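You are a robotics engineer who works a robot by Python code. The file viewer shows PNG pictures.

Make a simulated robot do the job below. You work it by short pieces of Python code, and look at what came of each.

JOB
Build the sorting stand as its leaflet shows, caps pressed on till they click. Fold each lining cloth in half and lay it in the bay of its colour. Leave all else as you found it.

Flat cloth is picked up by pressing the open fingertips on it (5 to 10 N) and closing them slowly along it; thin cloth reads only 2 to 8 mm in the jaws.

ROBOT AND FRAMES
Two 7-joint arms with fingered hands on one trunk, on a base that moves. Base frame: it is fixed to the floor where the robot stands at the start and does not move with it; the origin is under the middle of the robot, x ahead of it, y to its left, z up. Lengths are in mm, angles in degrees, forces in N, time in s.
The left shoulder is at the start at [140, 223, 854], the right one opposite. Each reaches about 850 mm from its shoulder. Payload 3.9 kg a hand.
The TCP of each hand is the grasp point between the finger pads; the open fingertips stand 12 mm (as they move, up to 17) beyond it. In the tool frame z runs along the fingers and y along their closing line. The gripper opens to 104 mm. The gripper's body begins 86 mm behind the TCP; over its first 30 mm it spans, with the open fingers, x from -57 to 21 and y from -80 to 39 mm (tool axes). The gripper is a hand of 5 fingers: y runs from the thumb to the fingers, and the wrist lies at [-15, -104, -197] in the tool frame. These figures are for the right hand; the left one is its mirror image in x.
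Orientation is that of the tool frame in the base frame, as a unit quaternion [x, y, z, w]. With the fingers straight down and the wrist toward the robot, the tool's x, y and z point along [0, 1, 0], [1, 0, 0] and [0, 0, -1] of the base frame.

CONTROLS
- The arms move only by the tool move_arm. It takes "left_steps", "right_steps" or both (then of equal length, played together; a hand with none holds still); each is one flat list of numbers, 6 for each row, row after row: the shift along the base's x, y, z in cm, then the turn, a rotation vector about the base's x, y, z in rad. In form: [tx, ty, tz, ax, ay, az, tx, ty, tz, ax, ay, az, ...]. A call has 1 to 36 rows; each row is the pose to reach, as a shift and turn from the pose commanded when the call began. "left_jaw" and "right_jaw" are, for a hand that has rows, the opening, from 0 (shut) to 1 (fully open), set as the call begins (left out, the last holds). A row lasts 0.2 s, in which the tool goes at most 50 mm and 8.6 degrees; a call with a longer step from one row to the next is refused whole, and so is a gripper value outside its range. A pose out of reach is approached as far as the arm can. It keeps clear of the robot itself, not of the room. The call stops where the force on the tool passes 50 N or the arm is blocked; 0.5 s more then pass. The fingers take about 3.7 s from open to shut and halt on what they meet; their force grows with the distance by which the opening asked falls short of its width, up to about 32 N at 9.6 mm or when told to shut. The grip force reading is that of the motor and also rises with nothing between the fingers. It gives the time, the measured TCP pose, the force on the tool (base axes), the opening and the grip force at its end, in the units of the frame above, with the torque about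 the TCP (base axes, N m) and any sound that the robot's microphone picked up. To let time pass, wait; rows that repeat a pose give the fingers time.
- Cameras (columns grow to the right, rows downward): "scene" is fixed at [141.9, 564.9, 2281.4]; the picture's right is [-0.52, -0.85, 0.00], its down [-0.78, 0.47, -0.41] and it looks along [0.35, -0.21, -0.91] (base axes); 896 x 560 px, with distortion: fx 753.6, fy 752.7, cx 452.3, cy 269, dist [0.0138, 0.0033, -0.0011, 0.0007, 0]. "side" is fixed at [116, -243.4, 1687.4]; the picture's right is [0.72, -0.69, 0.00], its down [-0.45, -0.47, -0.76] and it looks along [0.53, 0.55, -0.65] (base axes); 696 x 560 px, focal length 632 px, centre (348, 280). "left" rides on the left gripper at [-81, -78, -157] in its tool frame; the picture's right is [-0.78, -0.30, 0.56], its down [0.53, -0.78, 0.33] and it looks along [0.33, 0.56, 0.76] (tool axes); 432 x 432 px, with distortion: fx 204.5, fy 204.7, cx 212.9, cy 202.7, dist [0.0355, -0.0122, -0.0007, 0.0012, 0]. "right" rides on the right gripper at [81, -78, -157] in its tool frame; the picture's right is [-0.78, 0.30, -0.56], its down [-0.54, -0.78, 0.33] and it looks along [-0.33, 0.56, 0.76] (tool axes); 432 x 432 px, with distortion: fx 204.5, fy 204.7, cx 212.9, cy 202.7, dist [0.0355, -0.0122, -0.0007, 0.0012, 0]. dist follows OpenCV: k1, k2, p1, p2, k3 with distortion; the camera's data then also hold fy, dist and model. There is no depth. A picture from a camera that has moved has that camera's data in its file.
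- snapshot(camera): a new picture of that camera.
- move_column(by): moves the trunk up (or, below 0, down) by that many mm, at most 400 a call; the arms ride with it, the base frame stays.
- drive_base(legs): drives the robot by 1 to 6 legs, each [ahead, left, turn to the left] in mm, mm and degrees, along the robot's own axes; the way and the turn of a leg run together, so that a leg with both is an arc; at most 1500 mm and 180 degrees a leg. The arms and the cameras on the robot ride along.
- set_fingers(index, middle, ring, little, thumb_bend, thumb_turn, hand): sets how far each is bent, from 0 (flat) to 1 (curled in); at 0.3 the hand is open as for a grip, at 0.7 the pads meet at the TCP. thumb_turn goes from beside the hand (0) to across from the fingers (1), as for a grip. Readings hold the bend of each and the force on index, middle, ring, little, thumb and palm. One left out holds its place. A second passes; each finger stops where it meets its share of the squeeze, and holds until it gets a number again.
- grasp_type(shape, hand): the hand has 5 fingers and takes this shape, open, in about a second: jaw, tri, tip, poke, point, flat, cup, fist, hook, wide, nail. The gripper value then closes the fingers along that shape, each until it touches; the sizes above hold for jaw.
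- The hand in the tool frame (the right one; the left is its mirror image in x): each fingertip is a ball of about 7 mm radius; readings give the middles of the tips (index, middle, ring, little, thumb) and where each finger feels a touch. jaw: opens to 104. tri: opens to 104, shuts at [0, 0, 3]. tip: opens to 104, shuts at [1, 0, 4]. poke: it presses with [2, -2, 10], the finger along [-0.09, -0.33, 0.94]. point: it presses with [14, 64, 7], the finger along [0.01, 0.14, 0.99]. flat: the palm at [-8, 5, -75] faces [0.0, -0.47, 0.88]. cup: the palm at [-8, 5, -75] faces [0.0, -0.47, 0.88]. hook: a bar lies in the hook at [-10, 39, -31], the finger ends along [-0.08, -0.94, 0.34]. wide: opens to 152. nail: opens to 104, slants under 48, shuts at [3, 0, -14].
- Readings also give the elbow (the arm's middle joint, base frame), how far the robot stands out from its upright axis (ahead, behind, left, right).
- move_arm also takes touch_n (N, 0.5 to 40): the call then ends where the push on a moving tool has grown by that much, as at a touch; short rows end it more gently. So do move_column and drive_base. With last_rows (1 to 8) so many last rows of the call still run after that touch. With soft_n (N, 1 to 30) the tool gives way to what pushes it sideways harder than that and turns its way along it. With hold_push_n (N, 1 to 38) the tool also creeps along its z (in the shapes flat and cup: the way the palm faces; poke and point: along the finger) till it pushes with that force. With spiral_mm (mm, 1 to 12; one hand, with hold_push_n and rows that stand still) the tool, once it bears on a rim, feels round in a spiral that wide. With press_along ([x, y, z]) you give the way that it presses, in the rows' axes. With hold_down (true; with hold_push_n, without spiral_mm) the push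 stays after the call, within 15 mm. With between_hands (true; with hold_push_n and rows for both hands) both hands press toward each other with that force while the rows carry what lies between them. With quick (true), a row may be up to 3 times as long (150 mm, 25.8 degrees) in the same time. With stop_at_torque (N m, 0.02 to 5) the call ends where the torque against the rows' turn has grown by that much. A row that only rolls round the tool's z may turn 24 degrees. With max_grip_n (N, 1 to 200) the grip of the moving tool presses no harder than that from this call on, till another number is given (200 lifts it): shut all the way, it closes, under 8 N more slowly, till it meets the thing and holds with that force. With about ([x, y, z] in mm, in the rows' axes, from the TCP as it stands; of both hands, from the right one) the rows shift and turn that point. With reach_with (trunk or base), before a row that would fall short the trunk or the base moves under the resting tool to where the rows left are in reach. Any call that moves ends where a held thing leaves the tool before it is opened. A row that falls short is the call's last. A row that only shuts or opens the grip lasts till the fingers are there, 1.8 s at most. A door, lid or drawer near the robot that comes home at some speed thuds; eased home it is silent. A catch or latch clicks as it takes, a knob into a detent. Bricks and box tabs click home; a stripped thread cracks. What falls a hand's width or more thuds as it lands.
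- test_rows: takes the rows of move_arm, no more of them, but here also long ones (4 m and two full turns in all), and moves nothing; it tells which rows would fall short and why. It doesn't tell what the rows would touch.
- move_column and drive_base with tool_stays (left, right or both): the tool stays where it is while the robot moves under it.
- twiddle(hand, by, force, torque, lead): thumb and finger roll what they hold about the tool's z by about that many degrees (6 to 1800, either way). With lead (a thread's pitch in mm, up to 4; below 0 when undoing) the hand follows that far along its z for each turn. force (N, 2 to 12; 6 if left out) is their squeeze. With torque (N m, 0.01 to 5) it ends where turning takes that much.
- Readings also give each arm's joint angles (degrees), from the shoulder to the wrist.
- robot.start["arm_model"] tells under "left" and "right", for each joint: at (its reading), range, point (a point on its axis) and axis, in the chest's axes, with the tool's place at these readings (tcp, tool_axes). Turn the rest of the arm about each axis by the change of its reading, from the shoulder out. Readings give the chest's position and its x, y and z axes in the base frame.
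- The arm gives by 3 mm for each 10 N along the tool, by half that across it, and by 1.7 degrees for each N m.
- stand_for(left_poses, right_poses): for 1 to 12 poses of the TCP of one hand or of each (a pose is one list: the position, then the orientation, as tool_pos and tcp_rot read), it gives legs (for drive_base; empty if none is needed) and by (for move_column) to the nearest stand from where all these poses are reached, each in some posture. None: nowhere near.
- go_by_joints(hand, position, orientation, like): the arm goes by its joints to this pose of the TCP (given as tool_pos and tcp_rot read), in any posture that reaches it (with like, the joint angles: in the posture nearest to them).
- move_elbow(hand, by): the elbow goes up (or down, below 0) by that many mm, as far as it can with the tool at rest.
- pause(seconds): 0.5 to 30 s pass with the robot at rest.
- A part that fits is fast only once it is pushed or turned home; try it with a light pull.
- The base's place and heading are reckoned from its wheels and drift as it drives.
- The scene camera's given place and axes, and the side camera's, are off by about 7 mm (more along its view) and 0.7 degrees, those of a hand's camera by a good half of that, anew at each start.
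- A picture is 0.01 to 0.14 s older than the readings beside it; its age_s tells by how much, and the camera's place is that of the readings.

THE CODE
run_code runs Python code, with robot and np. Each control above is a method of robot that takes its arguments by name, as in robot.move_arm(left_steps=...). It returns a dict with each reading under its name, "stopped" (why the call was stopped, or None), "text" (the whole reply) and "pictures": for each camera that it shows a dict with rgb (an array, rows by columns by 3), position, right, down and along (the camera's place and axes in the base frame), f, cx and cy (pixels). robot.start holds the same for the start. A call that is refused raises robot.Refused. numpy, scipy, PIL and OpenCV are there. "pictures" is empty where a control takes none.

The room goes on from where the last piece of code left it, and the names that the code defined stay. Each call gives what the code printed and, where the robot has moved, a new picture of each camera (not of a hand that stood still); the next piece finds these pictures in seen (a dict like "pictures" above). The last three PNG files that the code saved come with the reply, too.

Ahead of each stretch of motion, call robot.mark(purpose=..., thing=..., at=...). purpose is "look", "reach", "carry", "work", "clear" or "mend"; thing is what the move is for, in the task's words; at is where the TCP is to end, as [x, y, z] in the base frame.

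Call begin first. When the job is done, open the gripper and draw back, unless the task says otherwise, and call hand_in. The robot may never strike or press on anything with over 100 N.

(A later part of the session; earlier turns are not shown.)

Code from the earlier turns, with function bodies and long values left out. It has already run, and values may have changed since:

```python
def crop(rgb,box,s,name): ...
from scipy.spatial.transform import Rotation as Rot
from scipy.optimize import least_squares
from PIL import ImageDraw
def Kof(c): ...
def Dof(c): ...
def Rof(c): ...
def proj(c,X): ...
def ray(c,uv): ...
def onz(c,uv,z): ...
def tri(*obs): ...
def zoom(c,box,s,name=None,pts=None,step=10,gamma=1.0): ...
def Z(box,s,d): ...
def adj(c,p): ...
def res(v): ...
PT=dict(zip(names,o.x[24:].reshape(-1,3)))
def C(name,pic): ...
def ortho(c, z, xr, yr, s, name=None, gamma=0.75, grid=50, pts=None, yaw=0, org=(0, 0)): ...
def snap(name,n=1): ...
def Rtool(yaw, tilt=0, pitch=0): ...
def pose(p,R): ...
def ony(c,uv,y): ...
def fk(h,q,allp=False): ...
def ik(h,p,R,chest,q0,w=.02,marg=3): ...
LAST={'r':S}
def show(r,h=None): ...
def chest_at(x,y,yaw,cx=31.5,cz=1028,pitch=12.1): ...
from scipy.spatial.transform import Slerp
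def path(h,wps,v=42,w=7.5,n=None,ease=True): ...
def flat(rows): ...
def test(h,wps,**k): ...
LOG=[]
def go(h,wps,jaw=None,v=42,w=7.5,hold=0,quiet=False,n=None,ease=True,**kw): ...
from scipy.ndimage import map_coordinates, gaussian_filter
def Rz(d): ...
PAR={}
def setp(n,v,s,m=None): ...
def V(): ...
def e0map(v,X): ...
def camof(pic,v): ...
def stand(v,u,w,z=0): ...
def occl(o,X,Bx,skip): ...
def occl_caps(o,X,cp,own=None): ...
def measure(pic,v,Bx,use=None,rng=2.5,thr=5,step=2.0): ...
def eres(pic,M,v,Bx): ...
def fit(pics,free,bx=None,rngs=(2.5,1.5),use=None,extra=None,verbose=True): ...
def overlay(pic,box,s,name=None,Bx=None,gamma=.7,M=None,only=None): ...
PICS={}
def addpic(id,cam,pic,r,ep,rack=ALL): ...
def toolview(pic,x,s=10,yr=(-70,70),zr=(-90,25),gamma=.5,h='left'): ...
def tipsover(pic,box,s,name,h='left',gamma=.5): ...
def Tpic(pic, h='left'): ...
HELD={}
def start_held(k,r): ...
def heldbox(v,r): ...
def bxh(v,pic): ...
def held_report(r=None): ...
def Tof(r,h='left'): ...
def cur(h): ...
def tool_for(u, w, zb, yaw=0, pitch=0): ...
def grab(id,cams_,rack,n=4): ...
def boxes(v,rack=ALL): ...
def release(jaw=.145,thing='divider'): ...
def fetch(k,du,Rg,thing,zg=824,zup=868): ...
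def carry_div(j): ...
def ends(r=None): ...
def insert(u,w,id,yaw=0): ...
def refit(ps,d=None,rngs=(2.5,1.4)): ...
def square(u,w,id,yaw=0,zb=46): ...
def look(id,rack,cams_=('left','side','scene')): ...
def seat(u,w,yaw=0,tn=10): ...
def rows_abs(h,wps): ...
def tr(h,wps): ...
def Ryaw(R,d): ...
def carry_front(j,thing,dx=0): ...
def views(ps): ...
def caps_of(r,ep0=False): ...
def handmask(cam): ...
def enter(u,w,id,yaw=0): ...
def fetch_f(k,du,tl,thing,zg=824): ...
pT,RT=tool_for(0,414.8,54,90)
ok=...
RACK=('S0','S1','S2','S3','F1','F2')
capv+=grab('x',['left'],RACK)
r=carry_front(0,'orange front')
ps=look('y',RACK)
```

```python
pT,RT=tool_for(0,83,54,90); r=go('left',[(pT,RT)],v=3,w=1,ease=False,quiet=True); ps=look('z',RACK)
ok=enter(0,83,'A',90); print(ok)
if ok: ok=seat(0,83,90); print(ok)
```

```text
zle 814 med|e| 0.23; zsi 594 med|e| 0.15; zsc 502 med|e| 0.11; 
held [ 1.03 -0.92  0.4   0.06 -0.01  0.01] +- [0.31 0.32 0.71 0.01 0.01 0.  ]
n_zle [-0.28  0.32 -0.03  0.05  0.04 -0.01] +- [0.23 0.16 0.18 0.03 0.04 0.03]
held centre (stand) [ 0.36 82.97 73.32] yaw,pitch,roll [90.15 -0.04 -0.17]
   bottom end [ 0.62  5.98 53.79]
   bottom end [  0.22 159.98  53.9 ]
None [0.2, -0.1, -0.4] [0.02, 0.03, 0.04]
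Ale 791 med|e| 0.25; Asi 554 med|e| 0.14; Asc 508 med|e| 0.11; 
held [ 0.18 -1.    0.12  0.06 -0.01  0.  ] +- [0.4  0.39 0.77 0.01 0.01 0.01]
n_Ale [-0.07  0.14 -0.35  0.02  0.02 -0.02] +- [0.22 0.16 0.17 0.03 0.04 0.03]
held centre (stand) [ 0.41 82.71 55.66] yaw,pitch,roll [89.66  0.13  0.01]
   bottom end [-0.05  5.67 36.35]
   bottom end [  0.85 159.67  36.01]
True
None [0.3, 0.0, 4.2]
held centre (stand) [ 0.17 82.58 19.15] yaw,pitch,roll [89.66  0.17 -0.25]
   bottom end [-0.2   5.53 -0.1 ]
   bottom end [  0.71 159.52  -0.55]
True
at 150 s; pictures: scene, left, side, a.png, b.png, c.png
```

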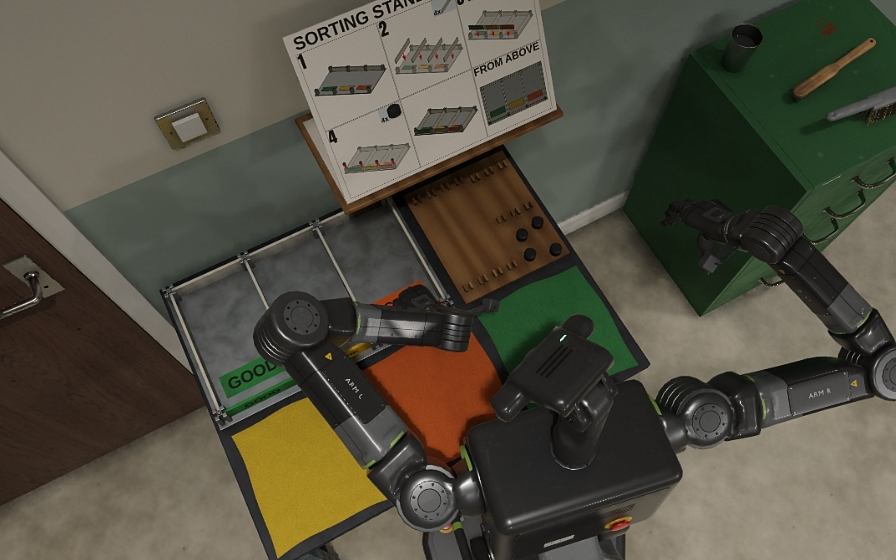

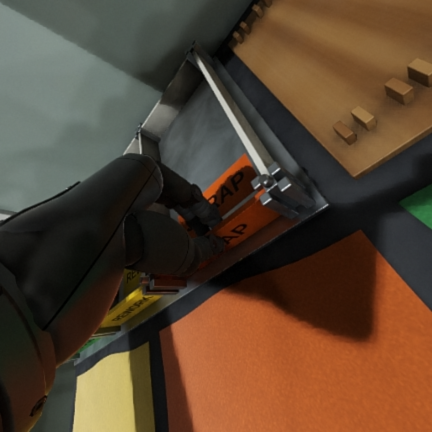

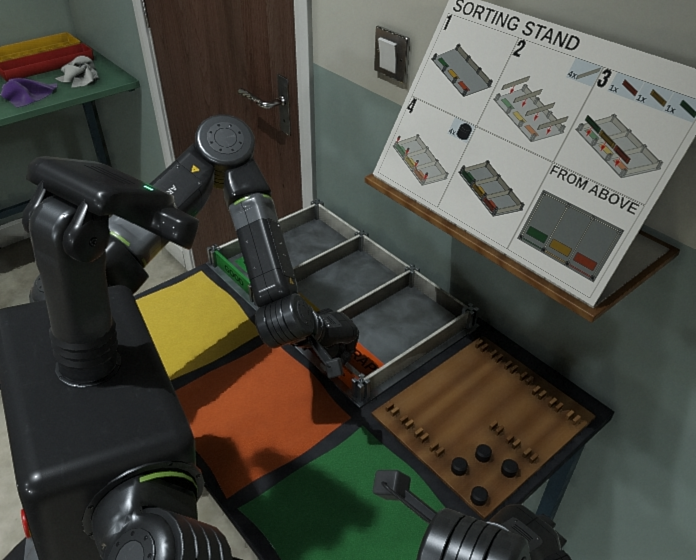

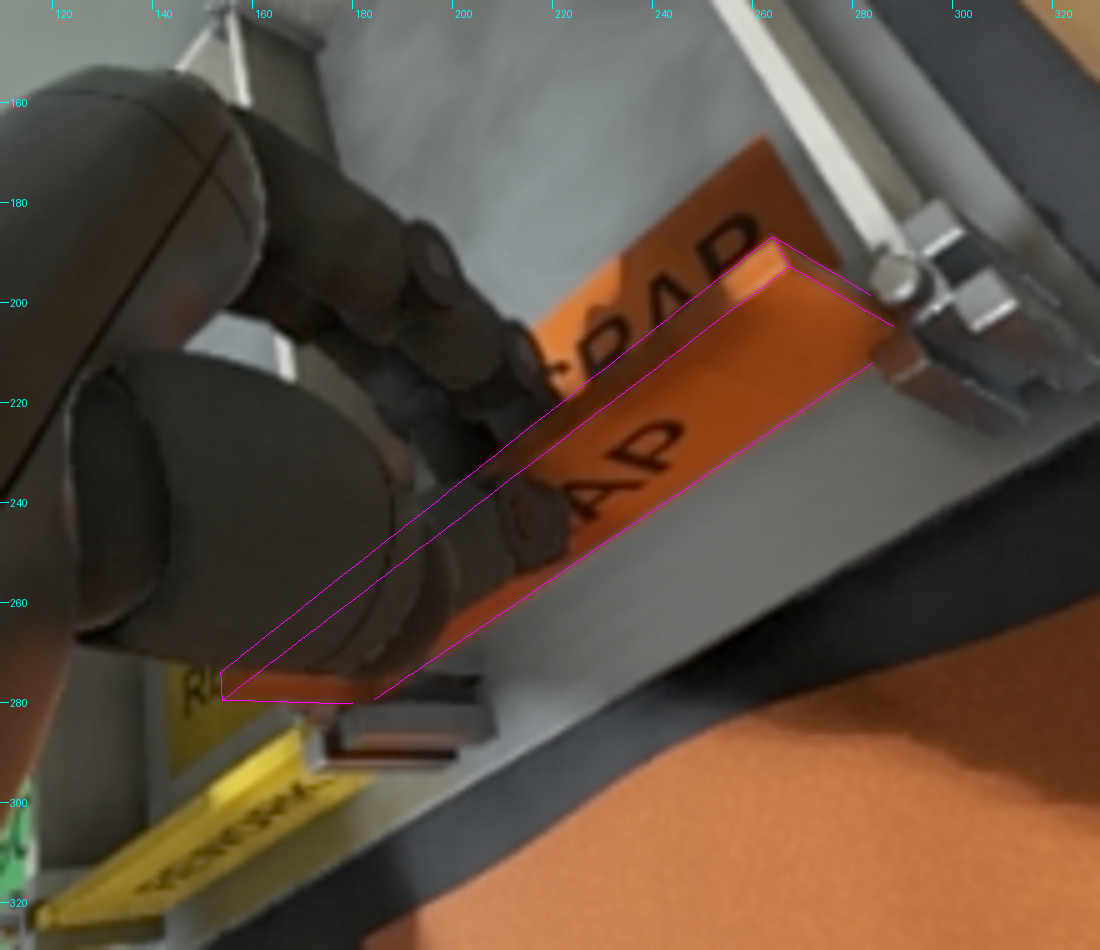

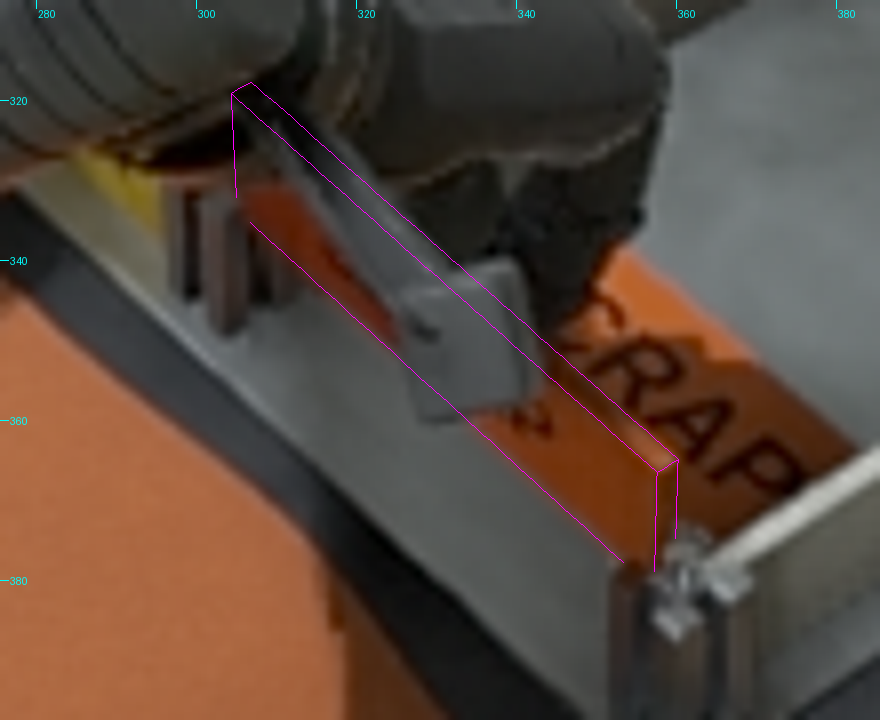

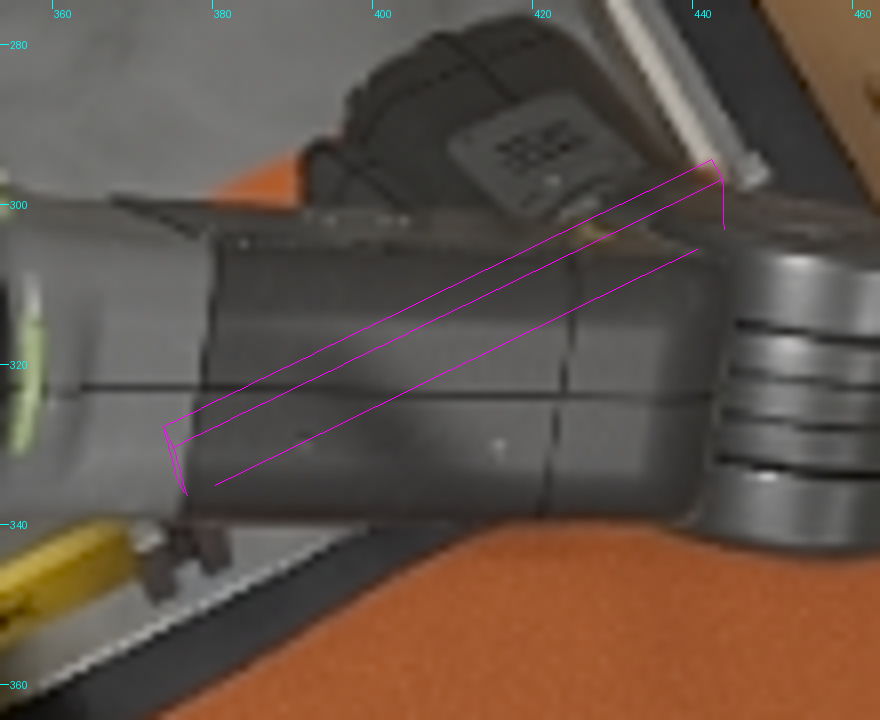

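```python
zoom(PICS['ple']['pic'],(280,140,432,270),8,'a.png',gamma=.55)
zoom(PICS['xle']['pic'],(250,40,432,220),7,'b.png',gamma=.55)
zoom(PICS['ole']['pic'],(350,85,432,165),14,'c.png',gamma=.7)
```

```text
at 150 s; pictures: a.png, b.png, c.png
```

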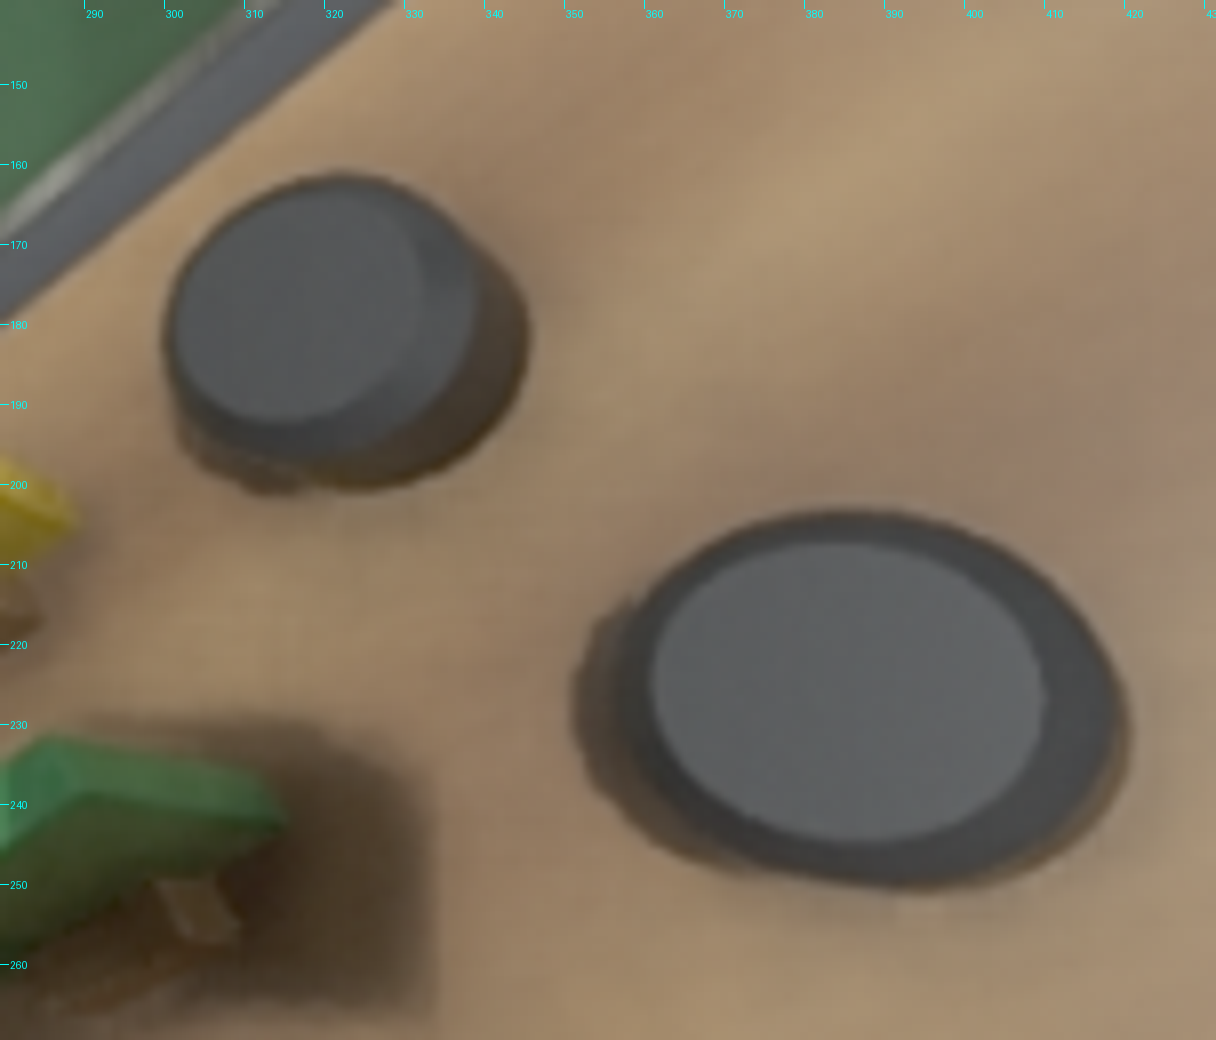

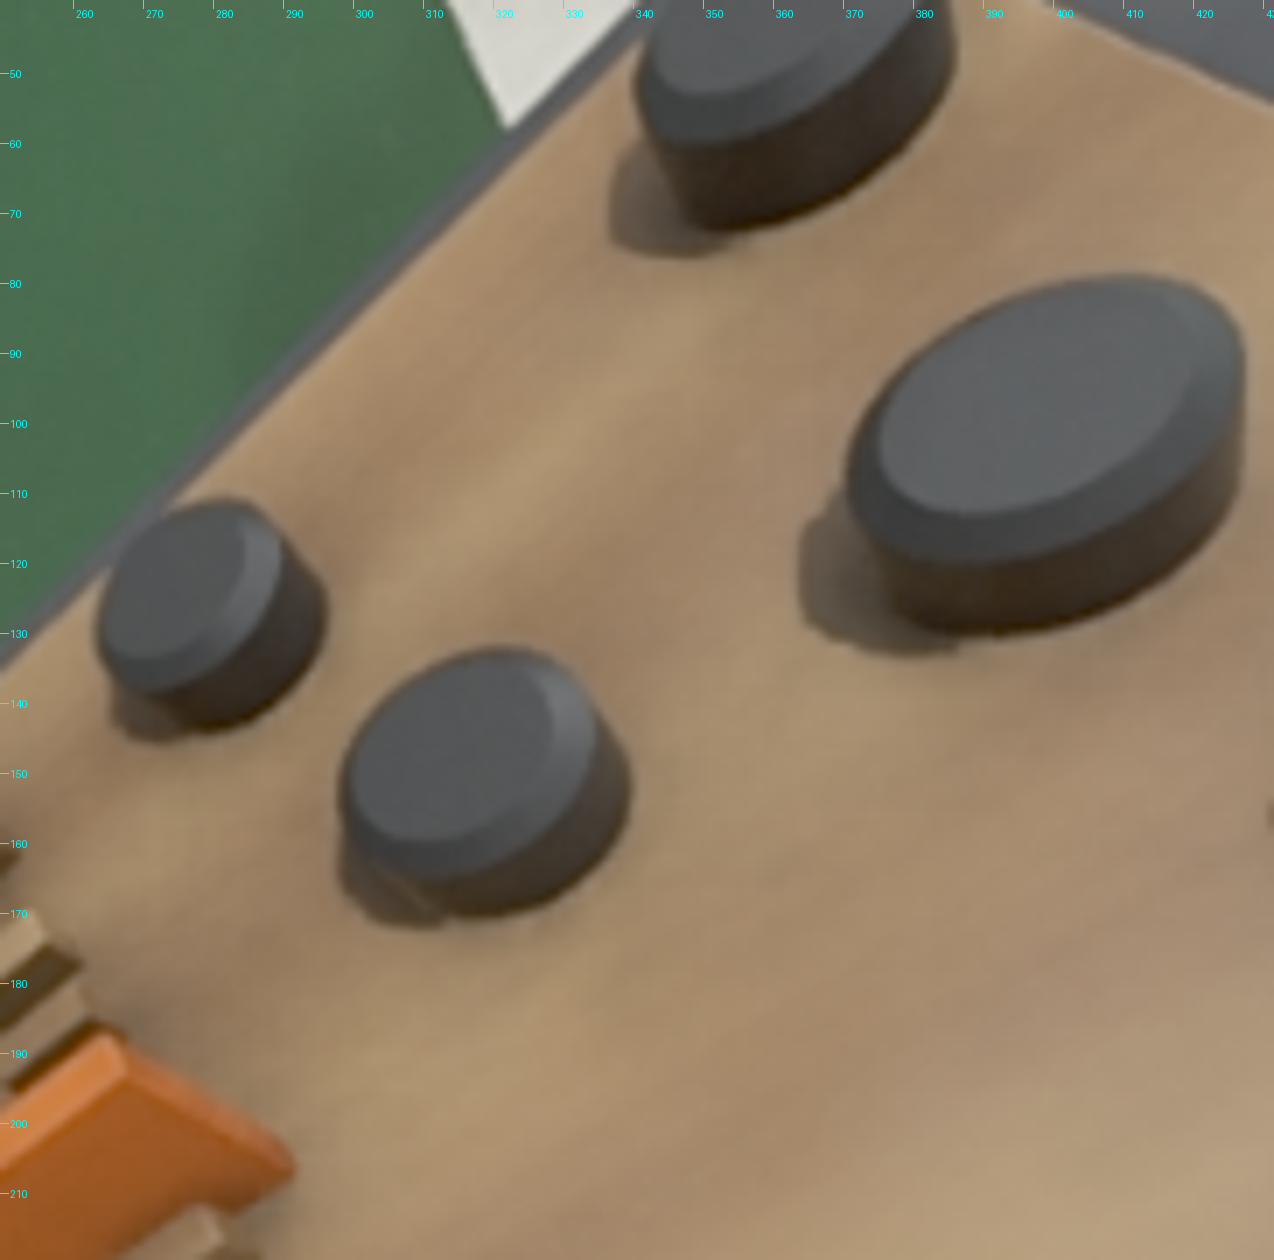

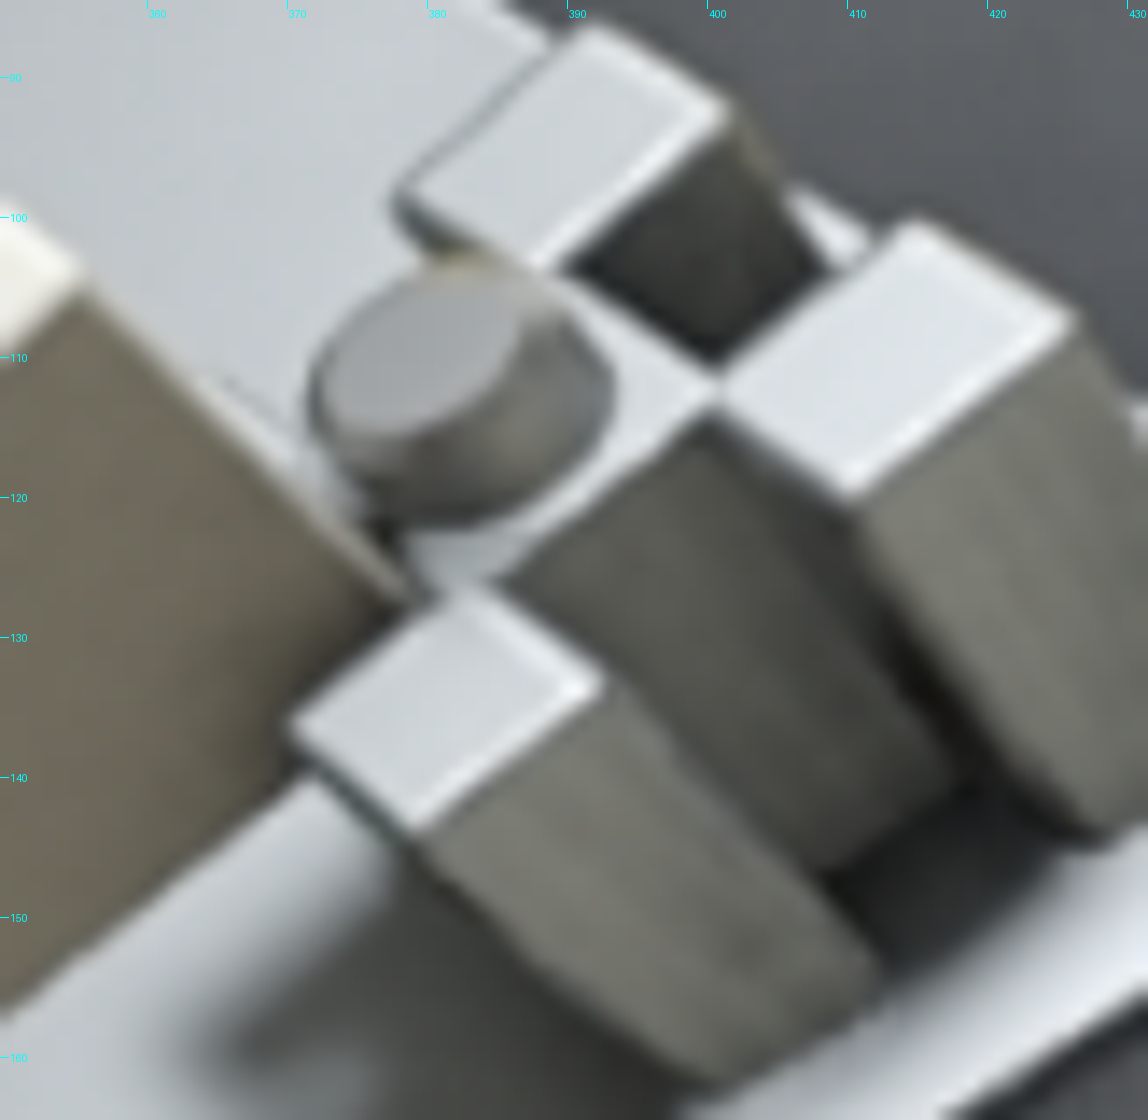

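```python
setp('cap',[12,9.7,16,2.5],[1,1,2,1]); setp('zc',[790],2)
v=V()
for k in 'ABCD':
    m=e0map(v,PT['c'+k]); setp('c'+k,m[:2],3)
def circ_pts(v,c,R,ring,th):
    Rr,r1,H,ch=v['cap']; rad=np.array([r1,Rr,Rr])[ring]; z=np.array([H,H-ch,0])[ring]
    return c+np.c_[rad*np.cos(th),rad*np.sin(th),z]@R.T
def edge_search(img,u0,nr,rng,thr=4):
    s=np.arange(-rng-.5,rng+.51,.125); tg=np.c_[nr[:,1],-nr[:,0]]; prof=0
    for dt in(-.6,0,.6):
        pp=u0[:,None,:]+nr[:,None,:]*s[None,:,None]+tg[:,None,:]*dt
        prof=prof+np.stack([map_coordinates(img[...,k],[pp[...,1],pp[...,0]],order=3,mode='nearest') for k in range(3)],-1)/3
    g=np.linalg.norm(prof[:,8:]-prof[:,:-8],axis=2); sg=s[4:-4]
    ismax=np.zeros_like(g,bool); ismax[:,1:-1]=(g[:,1:-1]>=g[:,2:])&(g[:,1:-1]>g[:,:-2])
    sc_=np.where(ismax,np.sqrt(g)*np.exp(-.5*(sg/(rng*.6))**2),0); k=sc_.argmax(1); ar=np.arange(len(k))
    return (sc_.max(1)>0)&(g[ar,k]>thr),u0+nr*sg[k][:,None],np.clip(g[ar,k]/20,.3,1)
def cap_measure(pic,v,c,R,rng,tipmask=True):
    cam=camof(pic,v); o=R.T@(cam['position']-c); th0=np.linspace(0,2*np.pi,48,endpoint=False); az=np.arctan2(o[1],o[0])
    Rr,r1,H,ch=v['cap']; el=np.arctan2(o[2]-H,np.hypot(o[0],o[1]))
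    cs=np.cos(th0-az); chv=np.cos(el)*cs*ch+np.sin(el)*(Rr-r1)>0; sv=cs*np.hypot(o[0],o[1])>Rr
    ring=np.r_[np.zeros(48,int),np.ones(48,int),2*np.ones(48,int)]; th=np.r_[th0,th0,th0]; ok=np.r_[np.ones(48,bool),chv|sv,sv]
    X=circ_pts(v,c,R,ring,th); u0=proj(cam,X); tg=proj(cam,circ_pts(v,c,R,ring,th+.01))-u0; tg/=np.linalg.norm(tg,axis=1)[:,None]+1e-12; nr=np.c_[-tg[:,1],tg[:,0]]
    img=np.asarray(pic['pic']['rgb'],float); ok&=(u0.min(1)>3)&(u0[:,0]<img.shape[1]-4)&(u0[:,1]<img.shape[0]-4)
    ok&=~occl_caps(cam['position'],X,pic['caps'],pic['cam'])
    if not ok.any(): return None
    good,uv,w=edge_search(img,u0[ok],nr[ok],rng)
    return dict(ring=ring[ok][good],th=th[ok][good],uv=uv[good],nr=nr[ok][good],w=w[good])
def cap_res(pic,M,v,c,R): return ((proj(camof(pic,v),circ_pts(v,c,R,M['ring'],M['th']))-M['uv'])*M['nr']).sum(1)
def capfit(items,free,rngs=(3,1.5,1)):
    # items: (pic, pose function)
    for rng in rngs:
        v=V(); Ms=[cap_measure(p_,v,*f_(v),rng) for p_,f_ in items]
        sz=[len(PAR[k][0]) for k in free]; sg=np.concatenate([PAR[k][2] for k in free]); mu=np.concatenate([PAR[k][1] for k in free])
        def un(x):
            w=dict(v); y=x*sg+mu; i=0
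            for k,s_ in zip(free,sz): w[k]=y[i:i+s_]; i+=s_
            return w
        def f(x):
            w=un(x); out=[x]
            for (p_,f_),M in zip(items,Ms):
                if M is None or len(M['th'])==0: continue
                e=cap_res(p_,M,w,*f_(w))/.35; out.append(np.sign(e)*np.sqrt(np.log1p(e*e))*M['w']*.6)
            return np.concatenate(out)
        o=least_squares(f,(np.concatenate([PAR[k][0] for k in free])-mu)/sg,max_nfev=15); w=un(o.x)
        for k in free: PAR[k][0]=w[k]
    sd_=np.sqrt(np.diag(np.linalg.inv(o.jac.T@o.jac)))*sg; i=0
    for k,s_ in zip(free,sz): print(k,w[k],'+-',sd_[i:i+s_]); i+=s_
def cap_overlay(pic,poses,box,s,name,gamma=.55):
    v=V(); cam=camof(pic,v); im=zoom(pic['pic'],box,s,None,step=10,gamma=gamma); d=ImageDraw.Draw(im); th=np.linspace(0,2*np.pi,60)
    for c,R in poses:
        for ring in range(3):
            uv=(proj(cam,circ_pts(v,c,R,np.full(60,ring),th))-box[:2]+.5)*s
            if uv.min()>-3000:
                for q in uv: d.ellipse([q[0]-1,q[1]-1,q[0]+1,q[1]+1],fill=(255,0,255))
    if name: im.save(name)
    return im
for id_ in('ple','tle','xle'): fit([PICS[id_]],['n_'+id_],rngs=(2,1.3),verbose=False)
restpose=lambda k:(lambda v:(np.r_[v['c'+k],v['zc']],np.eye(3)))
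items=[(PICS[i],restpose(k)) for i in('ple','tle','xle','ale','sc1','sd2','l0') for k in 'ABCD']
capfit(items,['cap','zc','cA','cB','cC','cD'])
cap_overlay(PICS['xle'],[restpose(k)(V()) for k in 'ABCD'],(250,20,432,190),6,'a.png')
# stud
def stud_overlay(pic,j,box,s,name,rr=(3.1,4,4),zz=(7,6,0)):
    v=V(); cam=camof(pic,v); im=zoom(pic['pic'],box,s,None,gamma=.7); d=ImageDraw.Draw(im); th=np.linspace(0,2*np.pi,30)
    for r_,z_ in zip(rr,zz):
        X=stand(v,0,j*v['pitch'][1],v['post'][2]+z_)+np.c_[r_*np.cos(th),r_*np.sin(th),0*th]
        for q in (proj(cam,X)-box[:2]+.5)*s: d.ellipse([q[0]-1,q[1]-1,q[0]+1,q[1]+1],fill=(255,0,255))
    im.save(name)
stud_overlay(PICS['ole'],3,(360,90,410,135),18,'b.png'); stud_overlay(PICS['l1'],0,(205,355,235,385),25,'c.png')
```

```text
cap [12.92 12.9  14.54  0.07] +- [0.03 0.03 0.11 0.1 ]
zc [790.77] +- [0.11]
cA [700.26  30.46] +- [0.04 0.05]
cB [651.53  42.31] +- [0.05 0.06]
cC [707.63 -16.32] +- [0.05 0.06]
cD [631.91 -12.24] +- [0.05 0.07]
at 150 s; pictures: a.png, b.png, c.png
```

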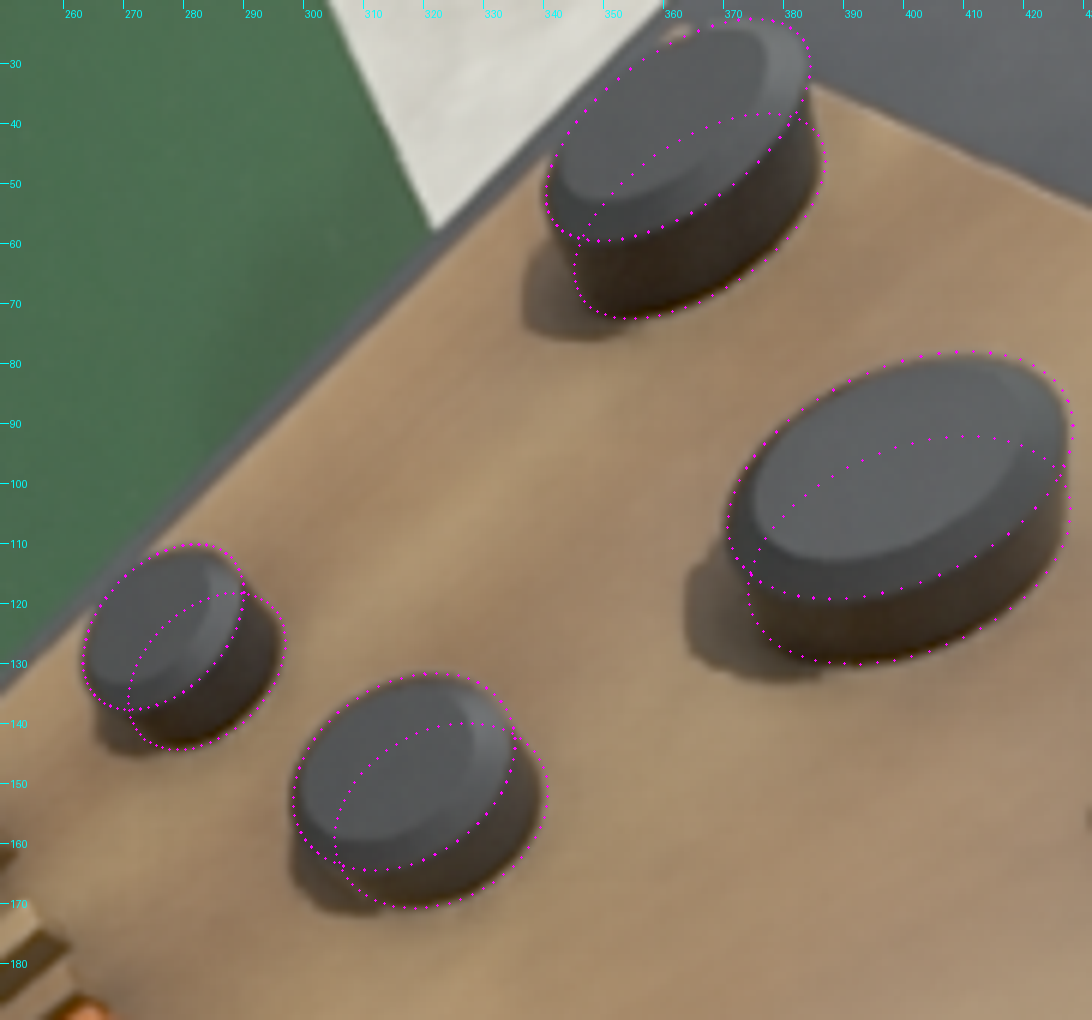

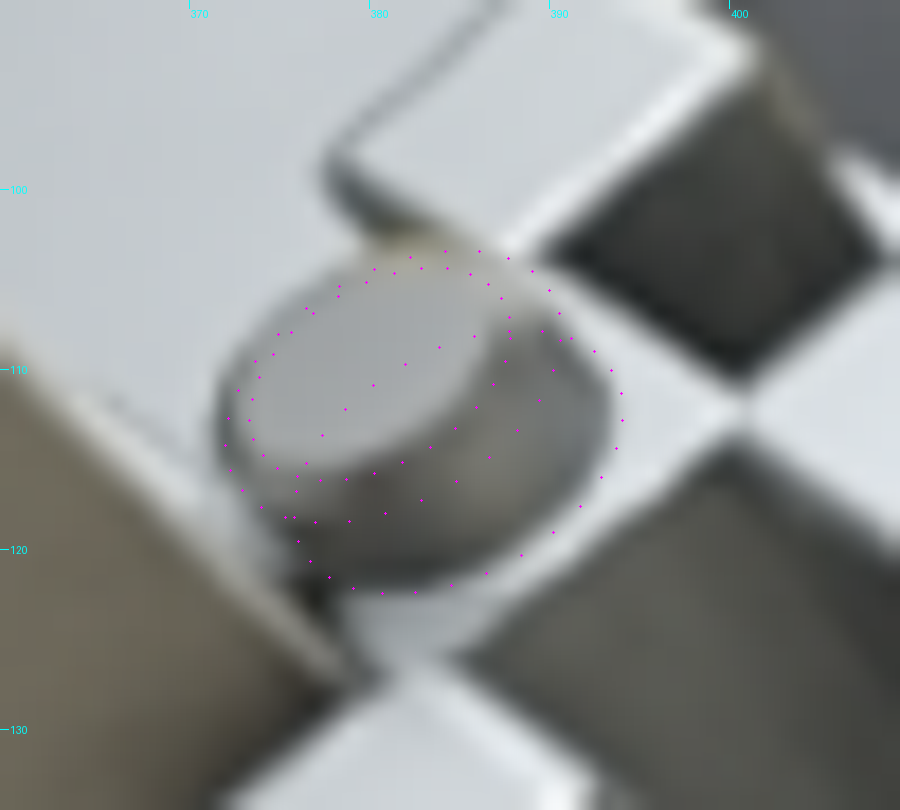

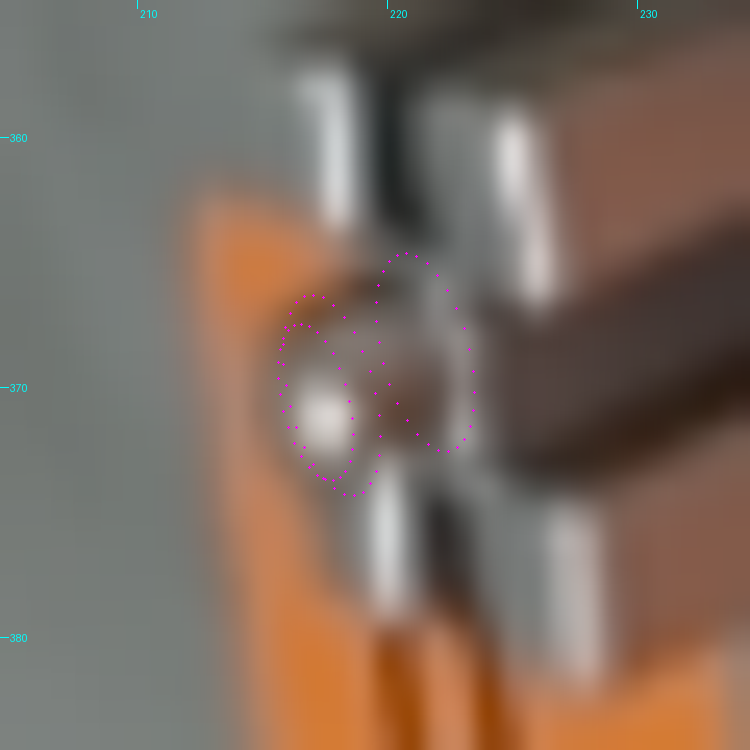

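```python
setp('cap',[13,10.4,17,2.5],[.3,.3,.5,.3])
capfit(items,['cap','zc','cA','cB','cC','cD'],rngs=(1.2,1))
v=V()
for k,j in (('B',0),('D',1),('C',2),('A',3)):
    for yw in (-49,):
        g=np.r_[v['c'+k],803]; pl=stand(v,0,166*j,56); R=Rtool(yw,0)
        print(k,j,yw); tr('left',[((660,250,870),R),(g+[0,0,40],R),(g,R),(g+[0,0,70],R),(pl+[0,0,25],R),(pl,R)])
```

```text
cap [12.92 10.13 17.85  3.35] +- [0.02 0.03 0.11 0.08]
zc [790.84] +- [0.1]
cA [700.25  30.54] +- [0.04 0.04]
cB [651.55  42.32] +- [0.05 0.06]
cC [707.63 -16.29] +- [0.05 0.06]
cD [631.97 -12.17] +- [0.05 0.07]
B 0 -49
every row is in reach
D 1 -49
every row is in reach
C 2 -49
every row is in reach
A 3 -49
every row is in reach
at 150 s; pictures: scene, side
```

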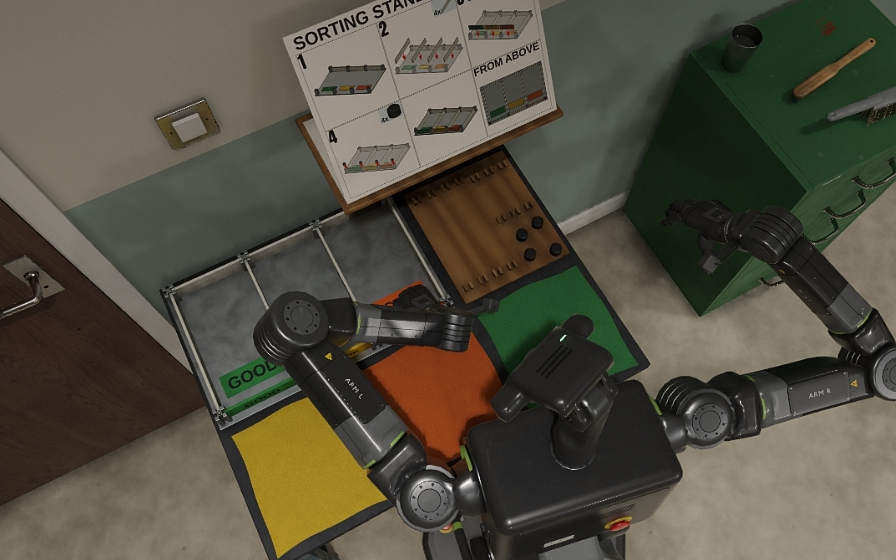

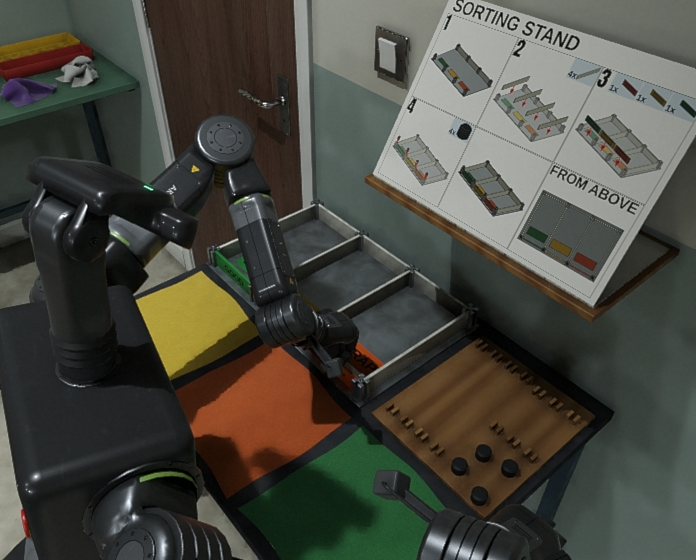

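```python
Rc=Rtool(-49,0); RACK=('S0','S1','S2','S3','F0','F1','F2')
def fetch_cap(k,zg=803.5,rise=30):
    v=V(); g=np.r_[v['c'+k],0]-Rc.apply([0,.7,0]); p,R=cur('left')
    robot.mark(purpose='reach',thing='cap',at=[float(g[0]),float(g[1]),zg])
    sl=Slerp([0,1],Rot.concatenate([R,Rc])); zt=max(872,p[2]+rise+6)
    a=np.array([p[0],p[1]-25,zt]); b=np.array([g[0],g[1]+30,845.])
    wp=[((p[0],p[1],p[2]+rise),R),(a,sl(.1)),((g[0]*.6+650*.4,min(200,p[1]-60),866),sl(.7)),(b,Rc),((g[0],g[1],zg+22),Rc)]
    r=go('left',wp,jaw=.385,quiet=True); assert r['stopped'] is None,r['stopped']
    print(r['left_width'],r['left_tool_pos'],g)
    r=go('left',[((g[0],g[1],zg),Rc)],v=8,touch_n=3,quiet=True); print(r['stopped'],r['left_tool_pos'],r['left_contact_force'])
    r=go('left',[(cur('left')[0],None)],jaw=0,hold=2); print(r['left_fingertips'])
    p,Rt=Tof(r); HELD.update(k=k,c=Rt.T@(np.r_[v['c'+k],v['zc']]-p),R=Rt.T.copy()); setp('held',np.zeros(5),[1.5,1.5,1,.05,.05]); return r
release(jaw=.2,thing='orange front')
r=fetch_cap('B')
```

```text
40.3 [649.9, 43.1, 823.4] [651.1   42.85   0.  ]
None [651.5, 43.4, 803.5] [0.3, -0.4, 0.0]
t 158.2 stopped None base [199.4, 306.5, -15.6] chest [206.6, 302.3, 1082.5]
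left p [651.2, 42.8, 803.9] F [0.4, -0.2, -0.2] M [0.03, 0.04, -0.01] w 10.4 g 24.0 ff [0.0, 0.1, 0.0, 0.0, 0.0, 0.0]
    q [106.8, 1.2, -114.8, 88.2, 62.4, -46.9, 71.1] el [614.0, 411.0, 1122.0]
    left_mean force : [0.4, -0.33, 0.32]
    right_mean force : [-0.15, -0.17, -0.31]
    left joints allow a turn about the tool's z of : [100.0, -90.0]
[[-7.3, 2.9, 0.1], [6.5, 2.7, -0.8], [25.7, -7.1, -62.9], [36.7, -6.8, -69.1], [0.1, -3.5, -2.6]]
at 158 s; pictures: scene, left, side
```

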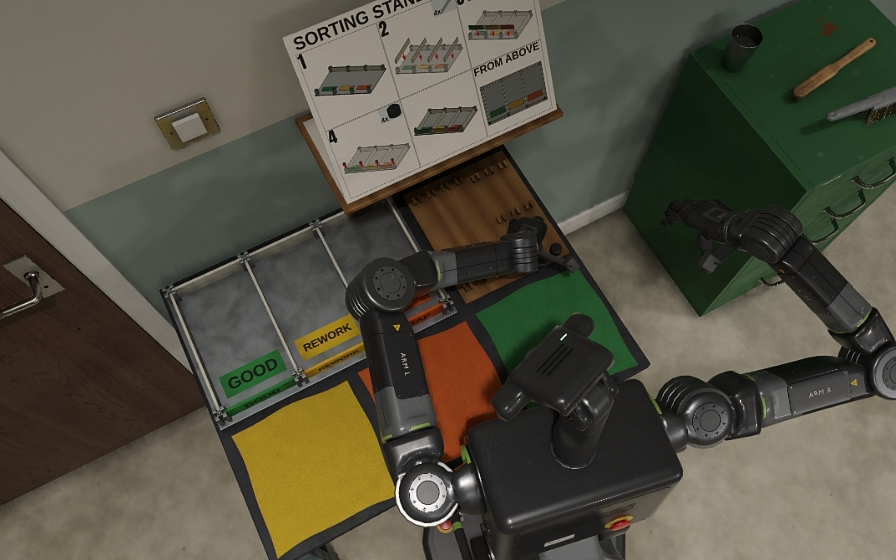

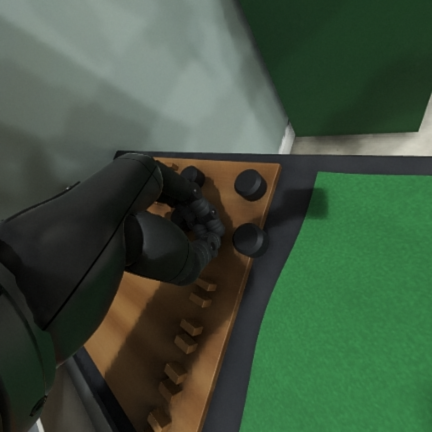

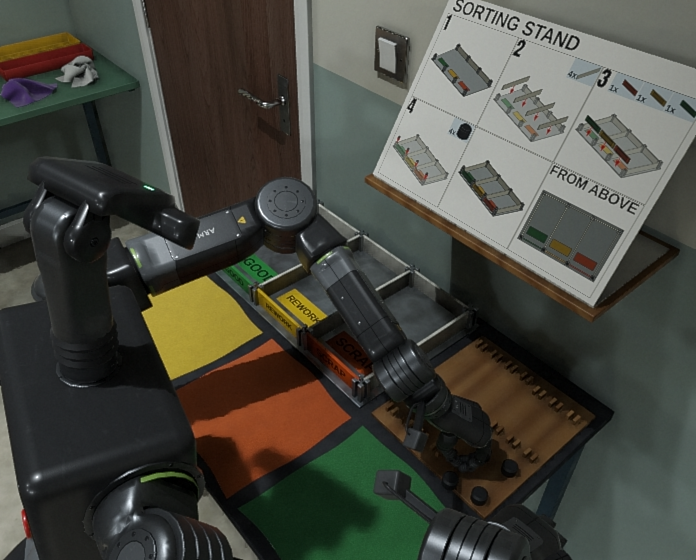

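```python
ps=grab('B',['left','side','right'],RACK)
zoom(ps[0]['pic'],(160,150,300,290),8,'a.png',gamma=.55); zoom(ps[1]['pic'],(410,420,530,520),9,'b.png',gamma=.55); zoom(ps[2]['pic'],(50,80,170,180),9,'c.png',gamma=.55)
print(LAST['r']['text'][:700]); print(LOG[-2]['left_fingertips'],LOG[-2]['left_bend'])
```

```text
time: 158.2
left_tool_pos: [651.2, 42.8, 803.9]
left_tcp_rot: [0.937, 0.349, 0.0, -0.002]
left_contact_force: [0.4, -0.2, -0.2]
left_mean force: [0.4, -0.33, 0.32]
left_moment: [0.03, 0.04, -0.01]
left_width: 10.4
left_grip_force: 24.0
left_shape: tri
left_bend: [0.72, 0.72, 1.0, 1.0, 0.66, 1.0]
left_finger forces: [0.0, 0.1, 0.0, 0.0, 0.0, 0.0]
left_fingertips: [[-7.3, 2.9, 0.1], [6.5, 2.7, -0.8], [25.7, -7.1, -62.9], [36.7, -6.8, -69.1], [0.1, -3.5, -2.6]]
left_joint angles: [106.8, 1.2, -114.8, 88.2, 62.4, -46.9, 71.1]
left_elbow: [614.0, 411.0, 1122.0]
right_tool_pos: [439.6, -138.1, 1014.8]
right_tcp_rot: [0.709, 0.705, 0.0, -0.002]
right_contact_force: [-0.2, -0.3, -0.4]
right_mean for
[[-7.2, 26.7, 4.3], [8.7, 27.0, 4.1], [24.2, -6.2, -55.9], [36.0, -8.3, -62.1], [0.1, -28.6, 2.8]] [0.55, 0.55, 0.95, 0.96, 0.54, 1.0]
at 159 s; pictures: a.png, b.png, c.png
```

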